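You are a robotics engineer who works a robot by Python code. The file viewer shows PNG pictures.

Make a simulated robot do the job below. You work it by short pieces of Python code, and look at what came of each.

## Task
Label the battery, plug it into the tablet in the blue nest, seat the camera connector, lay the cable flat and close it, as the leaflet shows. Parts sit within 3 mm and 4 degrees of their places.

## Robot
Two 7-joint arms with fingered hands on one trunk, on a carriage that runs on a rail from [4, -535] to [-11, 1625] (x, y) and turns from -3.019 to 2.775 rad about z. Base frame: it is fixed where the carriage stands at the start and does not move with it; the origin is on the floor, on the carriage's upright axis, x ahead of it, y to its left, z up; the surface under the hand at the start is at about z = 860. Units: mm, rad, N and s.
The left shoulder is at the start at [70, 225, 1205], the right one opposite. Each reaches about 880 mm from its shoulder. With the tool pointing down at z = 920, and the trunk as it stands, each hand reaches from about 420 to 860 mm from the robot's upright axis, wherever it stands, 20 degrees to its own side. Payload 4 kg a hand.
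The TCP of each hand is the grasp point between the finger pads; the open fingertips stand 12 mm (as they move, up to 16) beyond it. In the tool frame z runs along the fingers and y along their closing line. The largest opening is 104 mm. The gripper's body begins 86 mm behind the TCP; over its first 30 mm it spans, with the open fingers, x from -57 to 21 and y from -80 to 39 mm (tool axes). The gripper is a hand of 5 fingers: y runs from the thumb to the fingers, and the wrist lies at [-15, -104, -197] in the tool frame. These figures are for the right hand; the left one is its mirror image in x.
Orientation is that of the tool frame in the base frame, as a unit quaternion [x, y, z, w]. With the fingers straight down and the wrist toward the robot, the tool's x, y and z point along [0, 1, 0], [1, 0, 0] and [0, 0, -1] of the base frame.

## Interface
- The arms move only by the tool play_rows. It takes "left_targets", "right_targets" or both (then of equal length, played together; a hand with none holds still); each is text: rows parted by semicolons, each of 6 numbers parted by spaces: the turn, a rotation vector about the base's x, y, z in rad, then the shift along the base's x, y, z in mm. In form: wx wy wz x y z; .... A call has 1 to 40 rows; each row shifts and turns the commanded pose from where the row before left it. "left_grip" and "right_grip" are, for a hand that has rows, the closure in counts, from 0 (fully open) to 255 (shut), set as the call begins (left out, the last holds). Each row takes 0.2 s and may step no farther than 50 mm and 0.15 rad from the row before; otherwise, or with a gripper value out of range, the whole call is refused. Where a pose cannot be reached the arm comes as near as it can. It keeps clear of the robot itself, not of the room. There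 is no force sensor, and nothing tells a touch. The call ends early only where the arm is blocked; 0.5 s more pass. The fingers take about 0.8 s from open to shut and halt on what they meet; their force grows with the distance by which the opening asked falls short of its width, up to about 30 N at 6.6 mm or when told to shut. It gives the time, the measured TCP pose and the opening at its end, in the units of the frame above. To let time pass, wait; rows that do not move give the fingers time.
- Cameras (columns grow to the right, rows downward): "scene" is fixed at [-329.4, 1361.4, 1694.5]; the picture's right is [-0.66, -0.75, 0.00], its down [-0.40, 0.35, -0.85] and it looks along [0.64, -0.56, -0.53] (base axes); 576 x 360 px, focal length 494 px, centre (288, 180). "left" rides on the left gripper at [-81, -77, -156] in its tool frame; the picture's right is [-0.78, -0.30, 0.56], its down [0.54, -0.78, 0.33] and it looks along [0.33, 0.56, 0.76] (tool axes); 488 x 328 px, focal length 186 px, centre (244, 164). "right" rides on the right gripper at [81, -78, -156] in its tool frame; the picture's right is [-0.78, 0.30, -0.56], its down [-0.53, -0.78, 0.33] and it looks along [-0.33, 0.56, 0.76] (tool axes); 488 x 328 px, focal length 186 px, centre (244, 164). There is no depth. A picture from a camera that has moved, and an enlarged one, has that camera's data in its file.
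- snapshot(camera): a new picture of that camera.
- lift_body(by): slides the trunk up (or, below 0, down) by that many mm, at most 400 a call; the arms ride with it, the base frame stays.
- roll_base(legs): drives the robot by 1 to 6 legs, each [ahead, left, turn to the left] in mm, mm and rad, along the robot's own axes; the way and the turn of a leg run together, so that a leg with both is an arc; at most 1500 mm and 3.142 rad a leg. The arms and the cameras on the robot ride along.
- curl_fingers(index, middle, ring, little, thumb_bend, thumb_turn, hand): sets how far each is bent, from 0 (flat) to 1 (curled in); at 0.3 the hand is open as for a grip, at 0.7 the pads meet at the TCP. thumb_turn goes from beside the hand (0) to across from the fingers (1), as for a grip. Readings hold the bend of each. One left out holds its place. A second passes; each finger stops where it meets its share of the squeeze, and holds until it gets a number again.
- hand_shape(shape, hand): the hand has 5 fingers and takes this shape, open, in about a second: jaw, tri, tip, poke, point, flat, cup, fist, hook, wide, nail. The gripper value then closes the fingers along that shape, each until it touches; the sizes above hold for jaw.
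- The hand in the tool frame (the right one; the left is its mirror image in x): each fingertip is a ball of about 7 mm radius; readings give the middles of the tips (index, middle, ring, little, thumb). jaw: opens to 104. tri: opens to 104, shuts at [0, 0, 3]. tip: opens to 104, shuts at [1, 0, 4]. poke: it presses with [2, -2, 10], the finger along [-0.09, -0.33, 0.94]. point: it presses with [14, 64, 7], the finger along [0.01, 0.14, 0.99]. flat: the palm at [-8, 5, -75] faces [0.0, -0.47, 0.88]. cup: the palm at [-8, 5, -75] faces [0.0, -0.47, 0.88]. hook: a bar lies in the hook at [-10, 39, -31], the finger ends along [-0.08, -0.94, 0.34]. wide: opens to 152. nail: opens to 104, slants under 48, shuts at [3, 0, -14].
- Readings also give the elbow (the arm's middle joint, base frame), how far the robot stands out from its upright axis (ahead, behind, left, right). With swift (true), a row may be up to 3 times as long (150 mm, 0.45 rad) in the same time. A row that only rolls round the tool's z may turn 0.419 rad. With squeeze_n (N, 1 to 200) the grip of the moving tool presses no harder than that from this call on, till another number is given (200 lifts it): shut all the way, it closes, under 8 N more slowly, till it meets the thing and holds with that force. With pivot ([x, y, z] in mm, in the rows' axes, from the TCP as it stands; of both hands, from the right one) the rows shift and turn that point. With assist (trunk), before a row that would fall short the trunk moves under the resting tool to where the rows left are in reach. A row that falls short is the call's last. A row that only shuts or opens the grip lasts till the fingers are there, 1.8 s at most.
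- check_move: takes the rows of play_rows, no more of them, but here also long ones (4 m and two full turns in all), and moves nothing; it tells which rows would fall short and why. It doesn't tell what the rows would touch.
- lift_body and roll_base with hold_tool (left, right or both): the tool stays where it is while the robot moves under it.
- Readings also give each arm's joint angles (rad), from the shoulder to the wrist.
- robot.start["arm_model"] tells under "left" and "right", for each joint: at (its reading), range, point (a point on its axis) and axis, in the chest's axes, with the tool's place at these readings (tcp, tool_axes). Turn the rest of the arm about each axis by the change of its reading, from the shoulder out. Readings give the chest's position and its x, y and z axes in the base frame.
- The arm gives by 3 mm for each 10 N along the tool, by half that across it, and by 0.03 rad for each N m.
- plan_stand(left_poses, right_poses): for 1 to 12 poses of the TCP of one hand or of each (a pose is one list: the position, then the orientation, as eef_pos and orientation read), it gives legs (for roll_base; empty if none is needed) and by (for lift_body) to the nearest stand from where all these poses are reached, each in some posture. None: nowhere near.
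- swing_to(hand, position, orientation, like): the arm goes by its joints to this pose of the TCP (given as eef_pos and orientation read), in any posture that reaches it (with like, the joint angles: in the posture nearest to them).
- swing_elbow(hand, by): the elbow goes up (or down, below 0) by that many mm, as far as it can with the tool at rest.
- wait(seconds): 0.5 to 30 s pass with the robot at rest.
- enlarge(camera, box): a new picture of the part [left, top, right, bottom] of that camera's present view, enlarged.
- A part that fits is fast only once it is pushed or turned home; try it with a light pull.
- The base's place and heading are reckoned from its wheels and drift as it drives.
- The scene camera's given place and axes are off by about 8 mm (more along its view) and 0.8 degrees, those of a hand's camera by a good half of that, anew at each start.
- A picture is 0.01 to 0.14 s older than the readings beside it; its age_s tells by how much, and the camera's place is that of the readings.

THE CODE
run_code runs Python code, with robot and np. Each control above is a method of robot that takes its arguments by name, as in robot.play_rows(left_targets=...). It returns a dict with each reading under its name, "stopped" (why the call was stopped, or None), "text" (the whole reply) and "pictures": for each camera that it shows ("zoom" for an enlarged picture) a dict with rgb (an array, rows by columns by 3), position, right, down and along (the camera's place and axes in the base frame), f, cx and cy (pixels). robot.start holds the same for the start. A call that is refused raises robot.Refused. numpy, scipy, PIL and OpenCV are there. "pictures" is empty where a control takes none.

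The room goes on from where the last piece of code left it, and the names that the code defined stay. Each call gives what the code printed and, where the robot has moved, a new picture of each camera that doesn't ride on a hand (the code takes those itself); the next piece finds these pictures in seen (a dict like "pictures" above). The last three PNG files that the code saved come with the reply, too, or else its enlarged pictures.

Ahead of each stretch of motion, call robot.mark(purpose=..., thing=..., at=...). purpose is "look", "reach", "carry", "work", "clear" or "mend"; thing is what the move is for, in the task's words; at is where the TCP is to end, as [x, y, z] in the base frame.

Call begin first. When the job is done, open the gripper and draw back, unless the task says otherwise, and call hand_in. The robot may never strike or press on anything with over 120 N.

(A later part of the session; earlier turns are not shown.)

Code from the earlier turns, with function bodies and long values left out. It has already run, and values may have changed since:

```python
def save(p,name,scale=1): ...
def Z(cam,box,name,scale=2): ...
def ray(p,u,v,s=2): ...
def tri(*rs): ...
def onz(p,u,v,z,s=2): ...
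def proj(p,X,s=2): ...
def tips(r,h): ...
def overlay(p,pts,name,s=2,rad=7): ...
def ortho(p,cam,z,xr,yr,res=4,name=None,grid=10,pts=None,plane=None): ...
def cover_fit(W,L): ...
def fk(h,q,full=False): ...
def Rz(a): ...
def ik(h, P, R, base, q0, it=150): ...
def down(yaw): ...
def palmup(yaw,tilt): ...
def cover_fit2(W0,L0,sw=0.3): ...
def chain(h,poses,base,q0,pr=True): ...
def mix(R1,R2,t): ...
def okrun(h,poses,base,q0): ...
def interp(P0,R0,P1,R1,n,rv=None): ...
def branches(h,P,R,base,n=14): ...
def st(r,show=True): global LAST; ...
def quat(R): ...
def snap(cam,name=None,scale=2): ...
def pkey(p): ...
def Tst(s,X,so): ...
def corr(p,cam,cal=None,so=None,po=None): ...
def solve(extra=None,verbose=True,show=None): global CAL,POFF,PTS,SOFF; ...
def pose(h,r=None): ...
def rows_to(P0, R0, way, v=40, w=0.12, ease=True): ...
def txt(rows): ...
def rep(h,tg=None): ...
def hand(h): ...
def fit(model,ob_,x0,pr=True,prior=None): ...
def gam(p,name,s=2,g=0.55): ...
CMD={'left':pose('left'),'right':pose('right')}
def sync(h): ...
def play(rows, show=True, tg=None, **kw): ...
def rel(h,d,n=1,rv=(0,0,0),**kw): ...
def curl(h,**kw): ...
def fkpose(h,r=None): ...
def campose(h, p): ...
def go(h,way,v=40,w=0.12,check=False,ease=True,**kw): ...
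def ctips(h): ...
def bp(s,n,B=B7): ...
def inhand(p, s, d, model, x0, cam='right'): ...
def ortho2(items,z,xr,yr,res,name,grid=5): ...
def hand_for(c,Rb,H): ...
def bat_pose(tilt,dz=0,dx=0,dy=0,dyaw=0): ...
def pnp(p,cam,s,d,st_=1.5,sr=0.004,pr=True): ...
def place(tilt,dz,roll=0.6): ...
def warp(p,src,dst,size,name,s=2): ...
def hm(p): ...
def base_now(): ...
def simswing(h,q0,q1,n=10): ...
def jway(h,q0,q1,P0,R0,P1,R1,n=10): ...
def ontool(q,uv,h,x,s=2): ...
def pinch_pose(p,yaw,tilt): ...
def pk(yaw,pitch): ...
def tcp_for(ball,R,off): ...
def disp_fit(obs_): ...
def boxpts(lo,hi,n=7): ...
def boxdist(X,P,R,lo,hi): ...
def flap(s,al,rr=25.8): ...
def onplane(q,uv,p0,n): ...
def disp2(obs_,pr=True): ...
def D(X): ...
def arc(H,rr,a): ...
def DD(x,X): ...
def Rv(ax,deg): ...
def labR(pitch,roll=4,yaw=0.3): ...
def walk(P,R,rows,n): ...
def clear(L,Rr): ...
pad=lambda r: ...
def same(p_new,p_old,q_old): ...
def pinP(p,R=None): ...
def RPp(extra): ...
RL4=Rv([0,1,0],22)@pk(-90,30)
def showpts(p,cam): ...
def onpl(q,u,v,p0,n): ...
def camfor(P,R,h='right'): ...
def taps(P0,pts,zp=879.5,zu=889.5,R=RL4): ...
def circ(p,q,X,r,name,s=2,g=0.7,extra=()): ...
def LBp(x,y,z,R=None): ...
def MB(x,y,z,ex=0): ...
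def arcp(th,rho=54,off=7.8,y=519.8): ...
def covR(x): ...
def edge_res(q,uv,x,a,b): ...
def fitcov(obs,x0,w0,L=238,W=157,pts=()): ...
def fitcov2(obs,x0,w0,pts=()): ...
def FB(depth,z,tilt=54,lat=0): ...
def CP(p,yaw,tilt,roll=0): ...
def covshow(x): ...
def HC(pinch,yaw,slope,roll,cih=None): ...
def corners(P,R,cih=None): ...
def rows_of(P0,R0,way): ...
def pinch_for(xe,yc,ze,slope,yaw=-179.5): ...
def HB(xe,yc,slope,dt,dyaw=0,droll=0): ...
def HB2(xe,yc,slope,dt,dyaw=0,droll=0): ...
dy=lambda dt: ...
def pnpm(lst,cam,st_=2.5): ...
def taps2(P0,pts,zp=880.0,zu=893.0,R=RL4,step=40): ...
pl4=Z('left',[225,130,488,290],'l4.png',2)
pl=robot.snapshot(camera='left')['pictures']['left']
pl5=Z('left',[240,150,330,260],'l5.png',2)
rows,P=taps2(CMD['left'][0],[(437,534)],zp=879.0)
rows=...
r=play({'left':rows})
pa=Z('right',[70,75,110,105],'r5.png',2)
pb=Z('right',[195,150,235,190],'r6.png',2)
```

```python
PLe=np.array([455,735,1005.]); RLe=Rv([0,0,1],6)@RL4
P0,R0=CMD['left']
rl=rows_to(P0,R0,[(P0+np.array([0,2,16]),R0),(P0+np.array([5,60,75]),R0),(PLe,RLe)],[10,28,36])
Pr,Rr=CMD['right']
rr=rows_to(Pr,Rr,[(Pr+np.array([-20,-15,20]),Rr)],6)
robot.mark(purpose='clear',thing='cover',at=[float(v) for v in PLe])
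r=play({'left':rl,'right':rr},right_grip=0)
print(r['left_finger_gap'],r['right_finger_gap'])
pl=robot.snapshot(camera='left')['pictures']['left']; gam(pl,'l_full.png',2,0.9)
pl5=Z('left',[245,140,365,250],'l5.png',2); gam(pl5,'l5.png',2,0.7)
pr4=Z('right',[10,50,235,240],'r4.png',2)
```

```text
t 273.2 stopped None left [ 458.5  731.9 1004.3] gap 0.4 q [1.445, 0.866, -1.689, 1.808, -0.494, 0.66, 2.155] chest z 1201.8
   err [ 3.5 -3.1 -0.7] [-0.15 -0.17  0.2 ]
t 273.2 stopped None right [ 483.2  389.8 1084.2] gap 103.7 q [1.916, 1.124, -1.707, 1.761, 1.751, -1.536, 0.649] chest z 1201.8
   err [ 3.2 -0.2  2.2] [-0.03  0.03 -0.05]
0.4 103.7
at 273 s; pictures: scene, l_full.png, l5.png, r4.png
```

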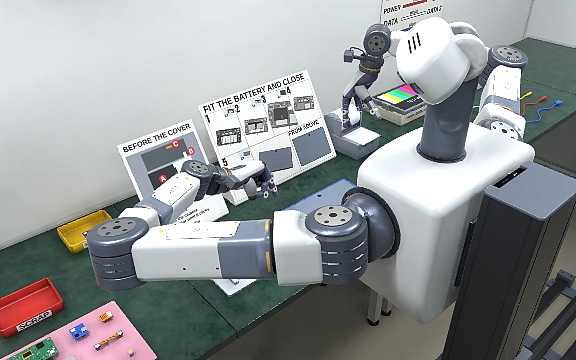

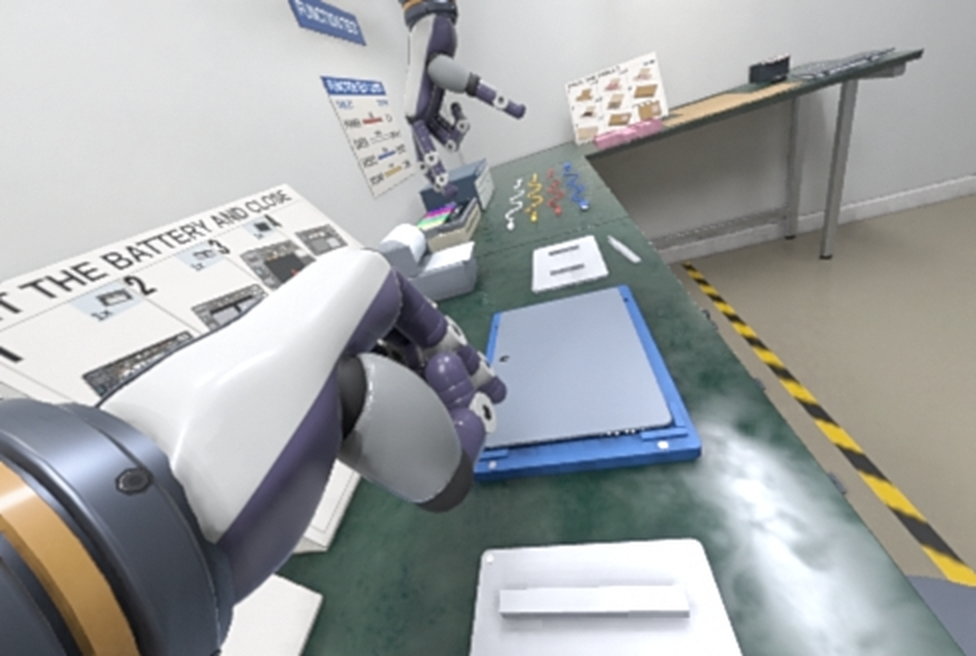

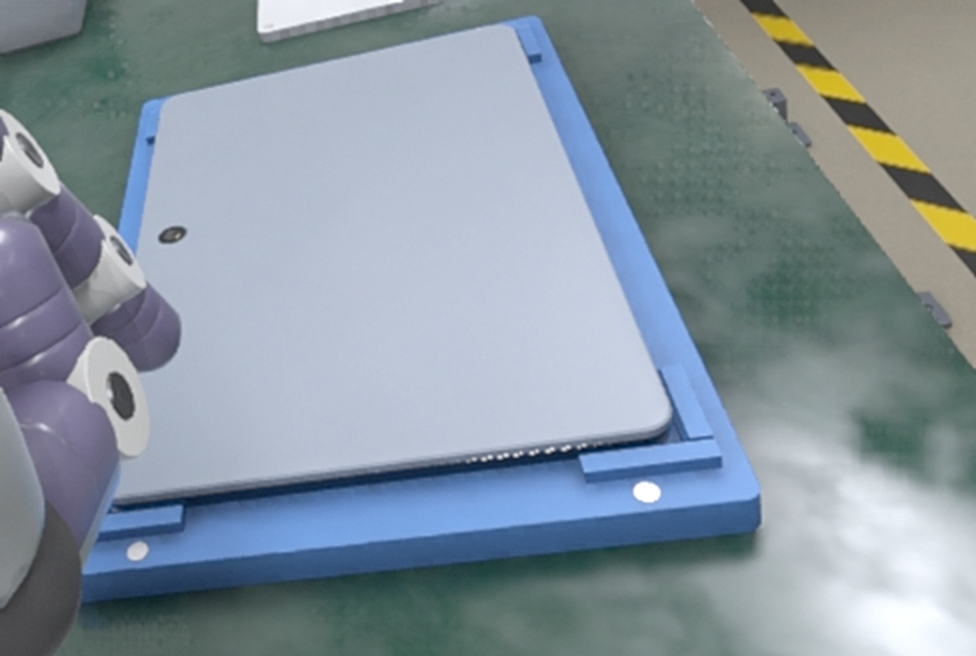

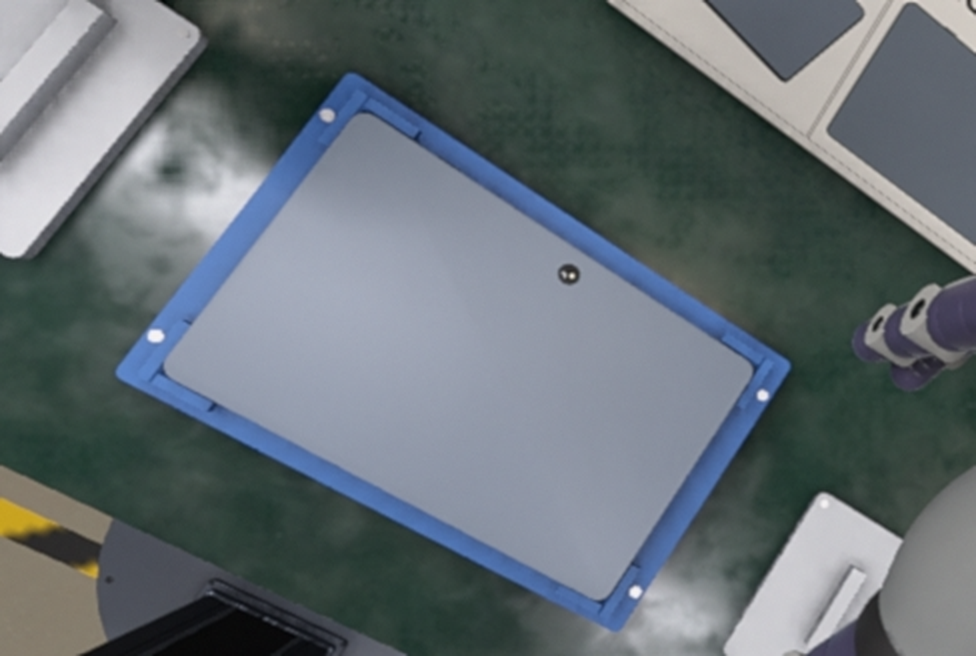

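```python
qr=pnp(pr4,'right',2,{'nscrew fl':(327,116),'nscrew nl':(156,336),'nscrew fr':(762,396),'nscrew nr':(636,593)},st_=3)
ql=pnp(pl5,'left',2,{'nscrew fl':(138,551),'nscrew nl':(647,492),'g nl a':(585,471),'g nl b':(721,455),'g nl c':(680,366),'g fl in':(184,505),'g nr a':(541,54)},st_=3)
print('lens',tri(ray(qr,569,274),ray(ql,173,235)))
obs=[(qr,'near',(380,116)),(qr,'near',(560,235)),(qr,'near',(742,357)),(qr,'right',(348,123)),(qr,'right',(168,355)),(qr,'far',(175,383)),(qr,'far',(380,491)),(qr,'far',(586,597)),(qr,'left',(614,590)),(qr,'left',(750,385)),
(ql,'left',(175,94)),(ql,'left',(495,25)),(ql,'far',(518,36)),(ql,'far',(668,400)),(ql,'right',(130,497)),(ql,'right',(640,431)),(ql,'near',(162,105)),(ql,'near',(138,250))]
x,res=fitcov2(obs,np.array([437,533.5,881,-179.5,0,0,240.5,160.5,-65.5,5.]),np.r_[np.full(6,0.01),.3,.3,.1,.1],[(qr,(569,274)),(ql,(173,235))]); print(x,res[:-10].round(1)); covshow(x)
pa=Z('left',[238,212,288,240],'l3.png',2); gam(pa,'l3.png',2,0.55)
pb=Z('left',[305,198,350,230],'l4.png',2); gam(pb,'l4.png',2,0.55)
pc=Z('scene',[290,165,370,225],'s1.png',2)
```

```text
pnp [ 0.73 -0.5  -0.21] [-0.02 -0.07  0.04] [-1.  0.  0. -0.  1.  0. -0. -0.]
pnp [2.1  1.03 0.18] [-0.18  0.04 -0.34] [ 2. -1. -2. -1. -1.  2.  0.  1.  0. -3. -1.  1.  1. -1.]
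lens (array([503.44, 527.05, 880.82]), [0.2, 0.2])
[ 437.18  532.07  880.18 -179.85    0.03   -0.    242.25  161.92  -66.3     5.31] [ 0.7  0.7 -0.1 -0.1  0.2 -0.6 -0.5  0.7 -0.3  0.3  0.4 -0.1  0.1  0.1 -0.5  0.1 -0.4 -0.9  0.3 -0.1 -0.  -0.4 -0.  -0.2]
nl [518.45 411.15 880.22]
nr [517.83 653.4  880.23]
fl [356.53 410.74 880.14]
fr [355.91 652.99 880.15]
nm [518.14 532.28 880.22]
tips in cover frame [[-96.6, 130.4, 173.9], [-95.5, 147.4, 171.3], [7.3, 143.9, 231.1]]
at 273 s; pictures: l3.png, l4.png, s1.png
```

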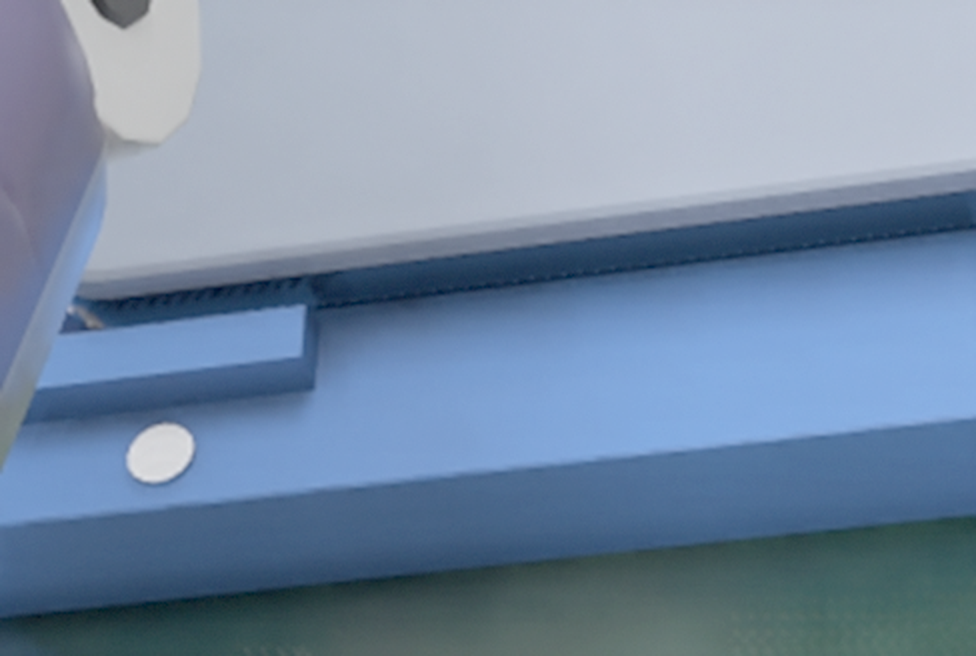

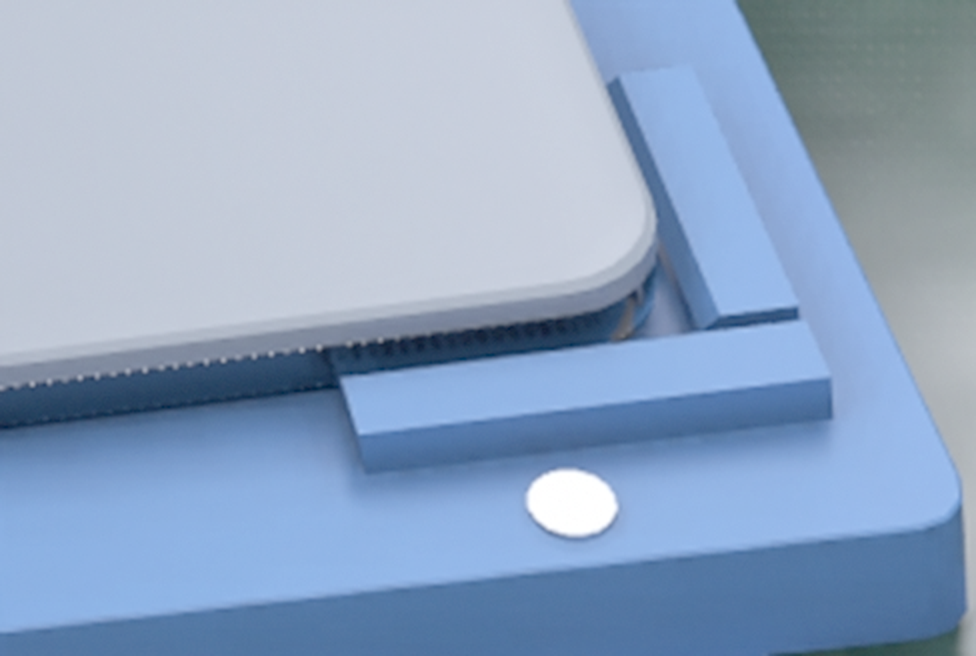

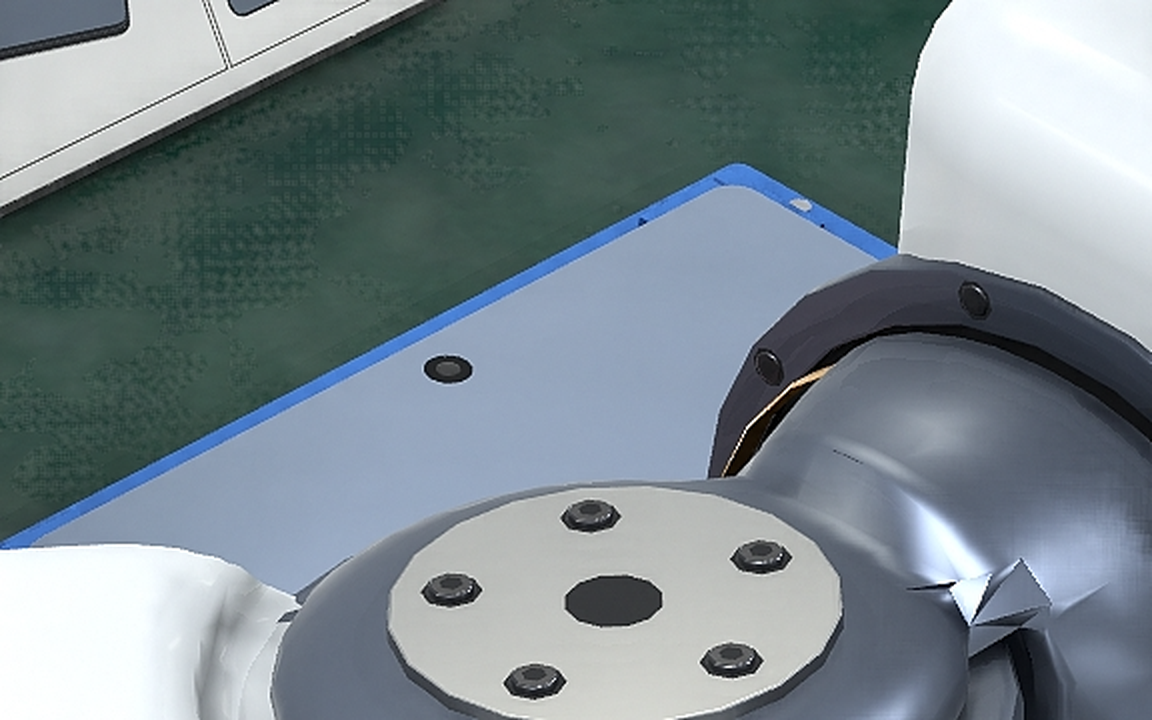

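```python
robot.mark(purpose='clear',thing='cover',at=[float(v) for v in CMD['left'][0]])
r=st(robot.hand_shape(shape='jaw',hand='left'))
pr4=Z('right',[10,50,235,240],'r4.png',2)
pl=robot.snapshot(camera='left')['pictures']['left']; gam(pl,'l_full.png',2,0.9)
```

```text
t 274.1 stopped None
left [458.4, 731.8, 1004.2] [0.945, 0.099, -0.169, 0.263] gap 95.7 q [1.445, 0.866, -1.688, 1.808, -0.494, 0.66, 2.155]
right [483.2, 389.7, 1084.1] [0.675, 0.692, -0.138, -0.214] gap 103.7 q [1.916, 1.124, -1.707, 1.761, 1.752, -1.536, 0.649]
at 274 s; pictures: scene, r4.png, l_full.png
```

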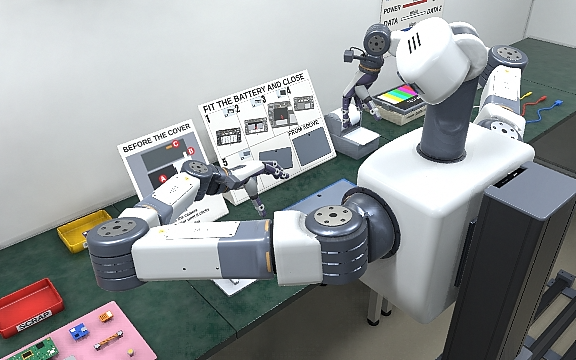

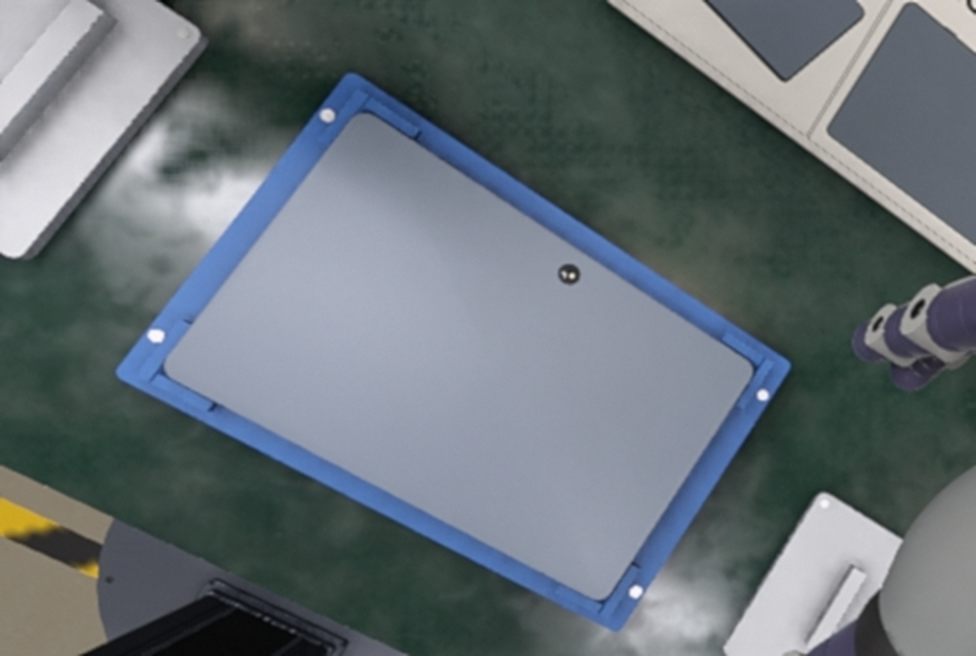

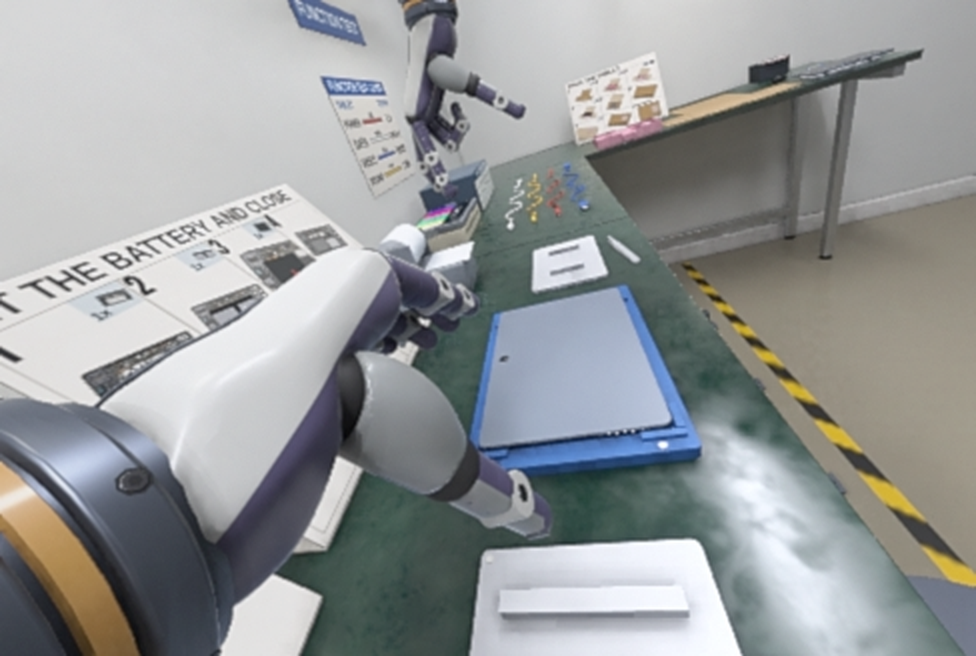

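Request:
hand_in()

```text
Handed in.
```

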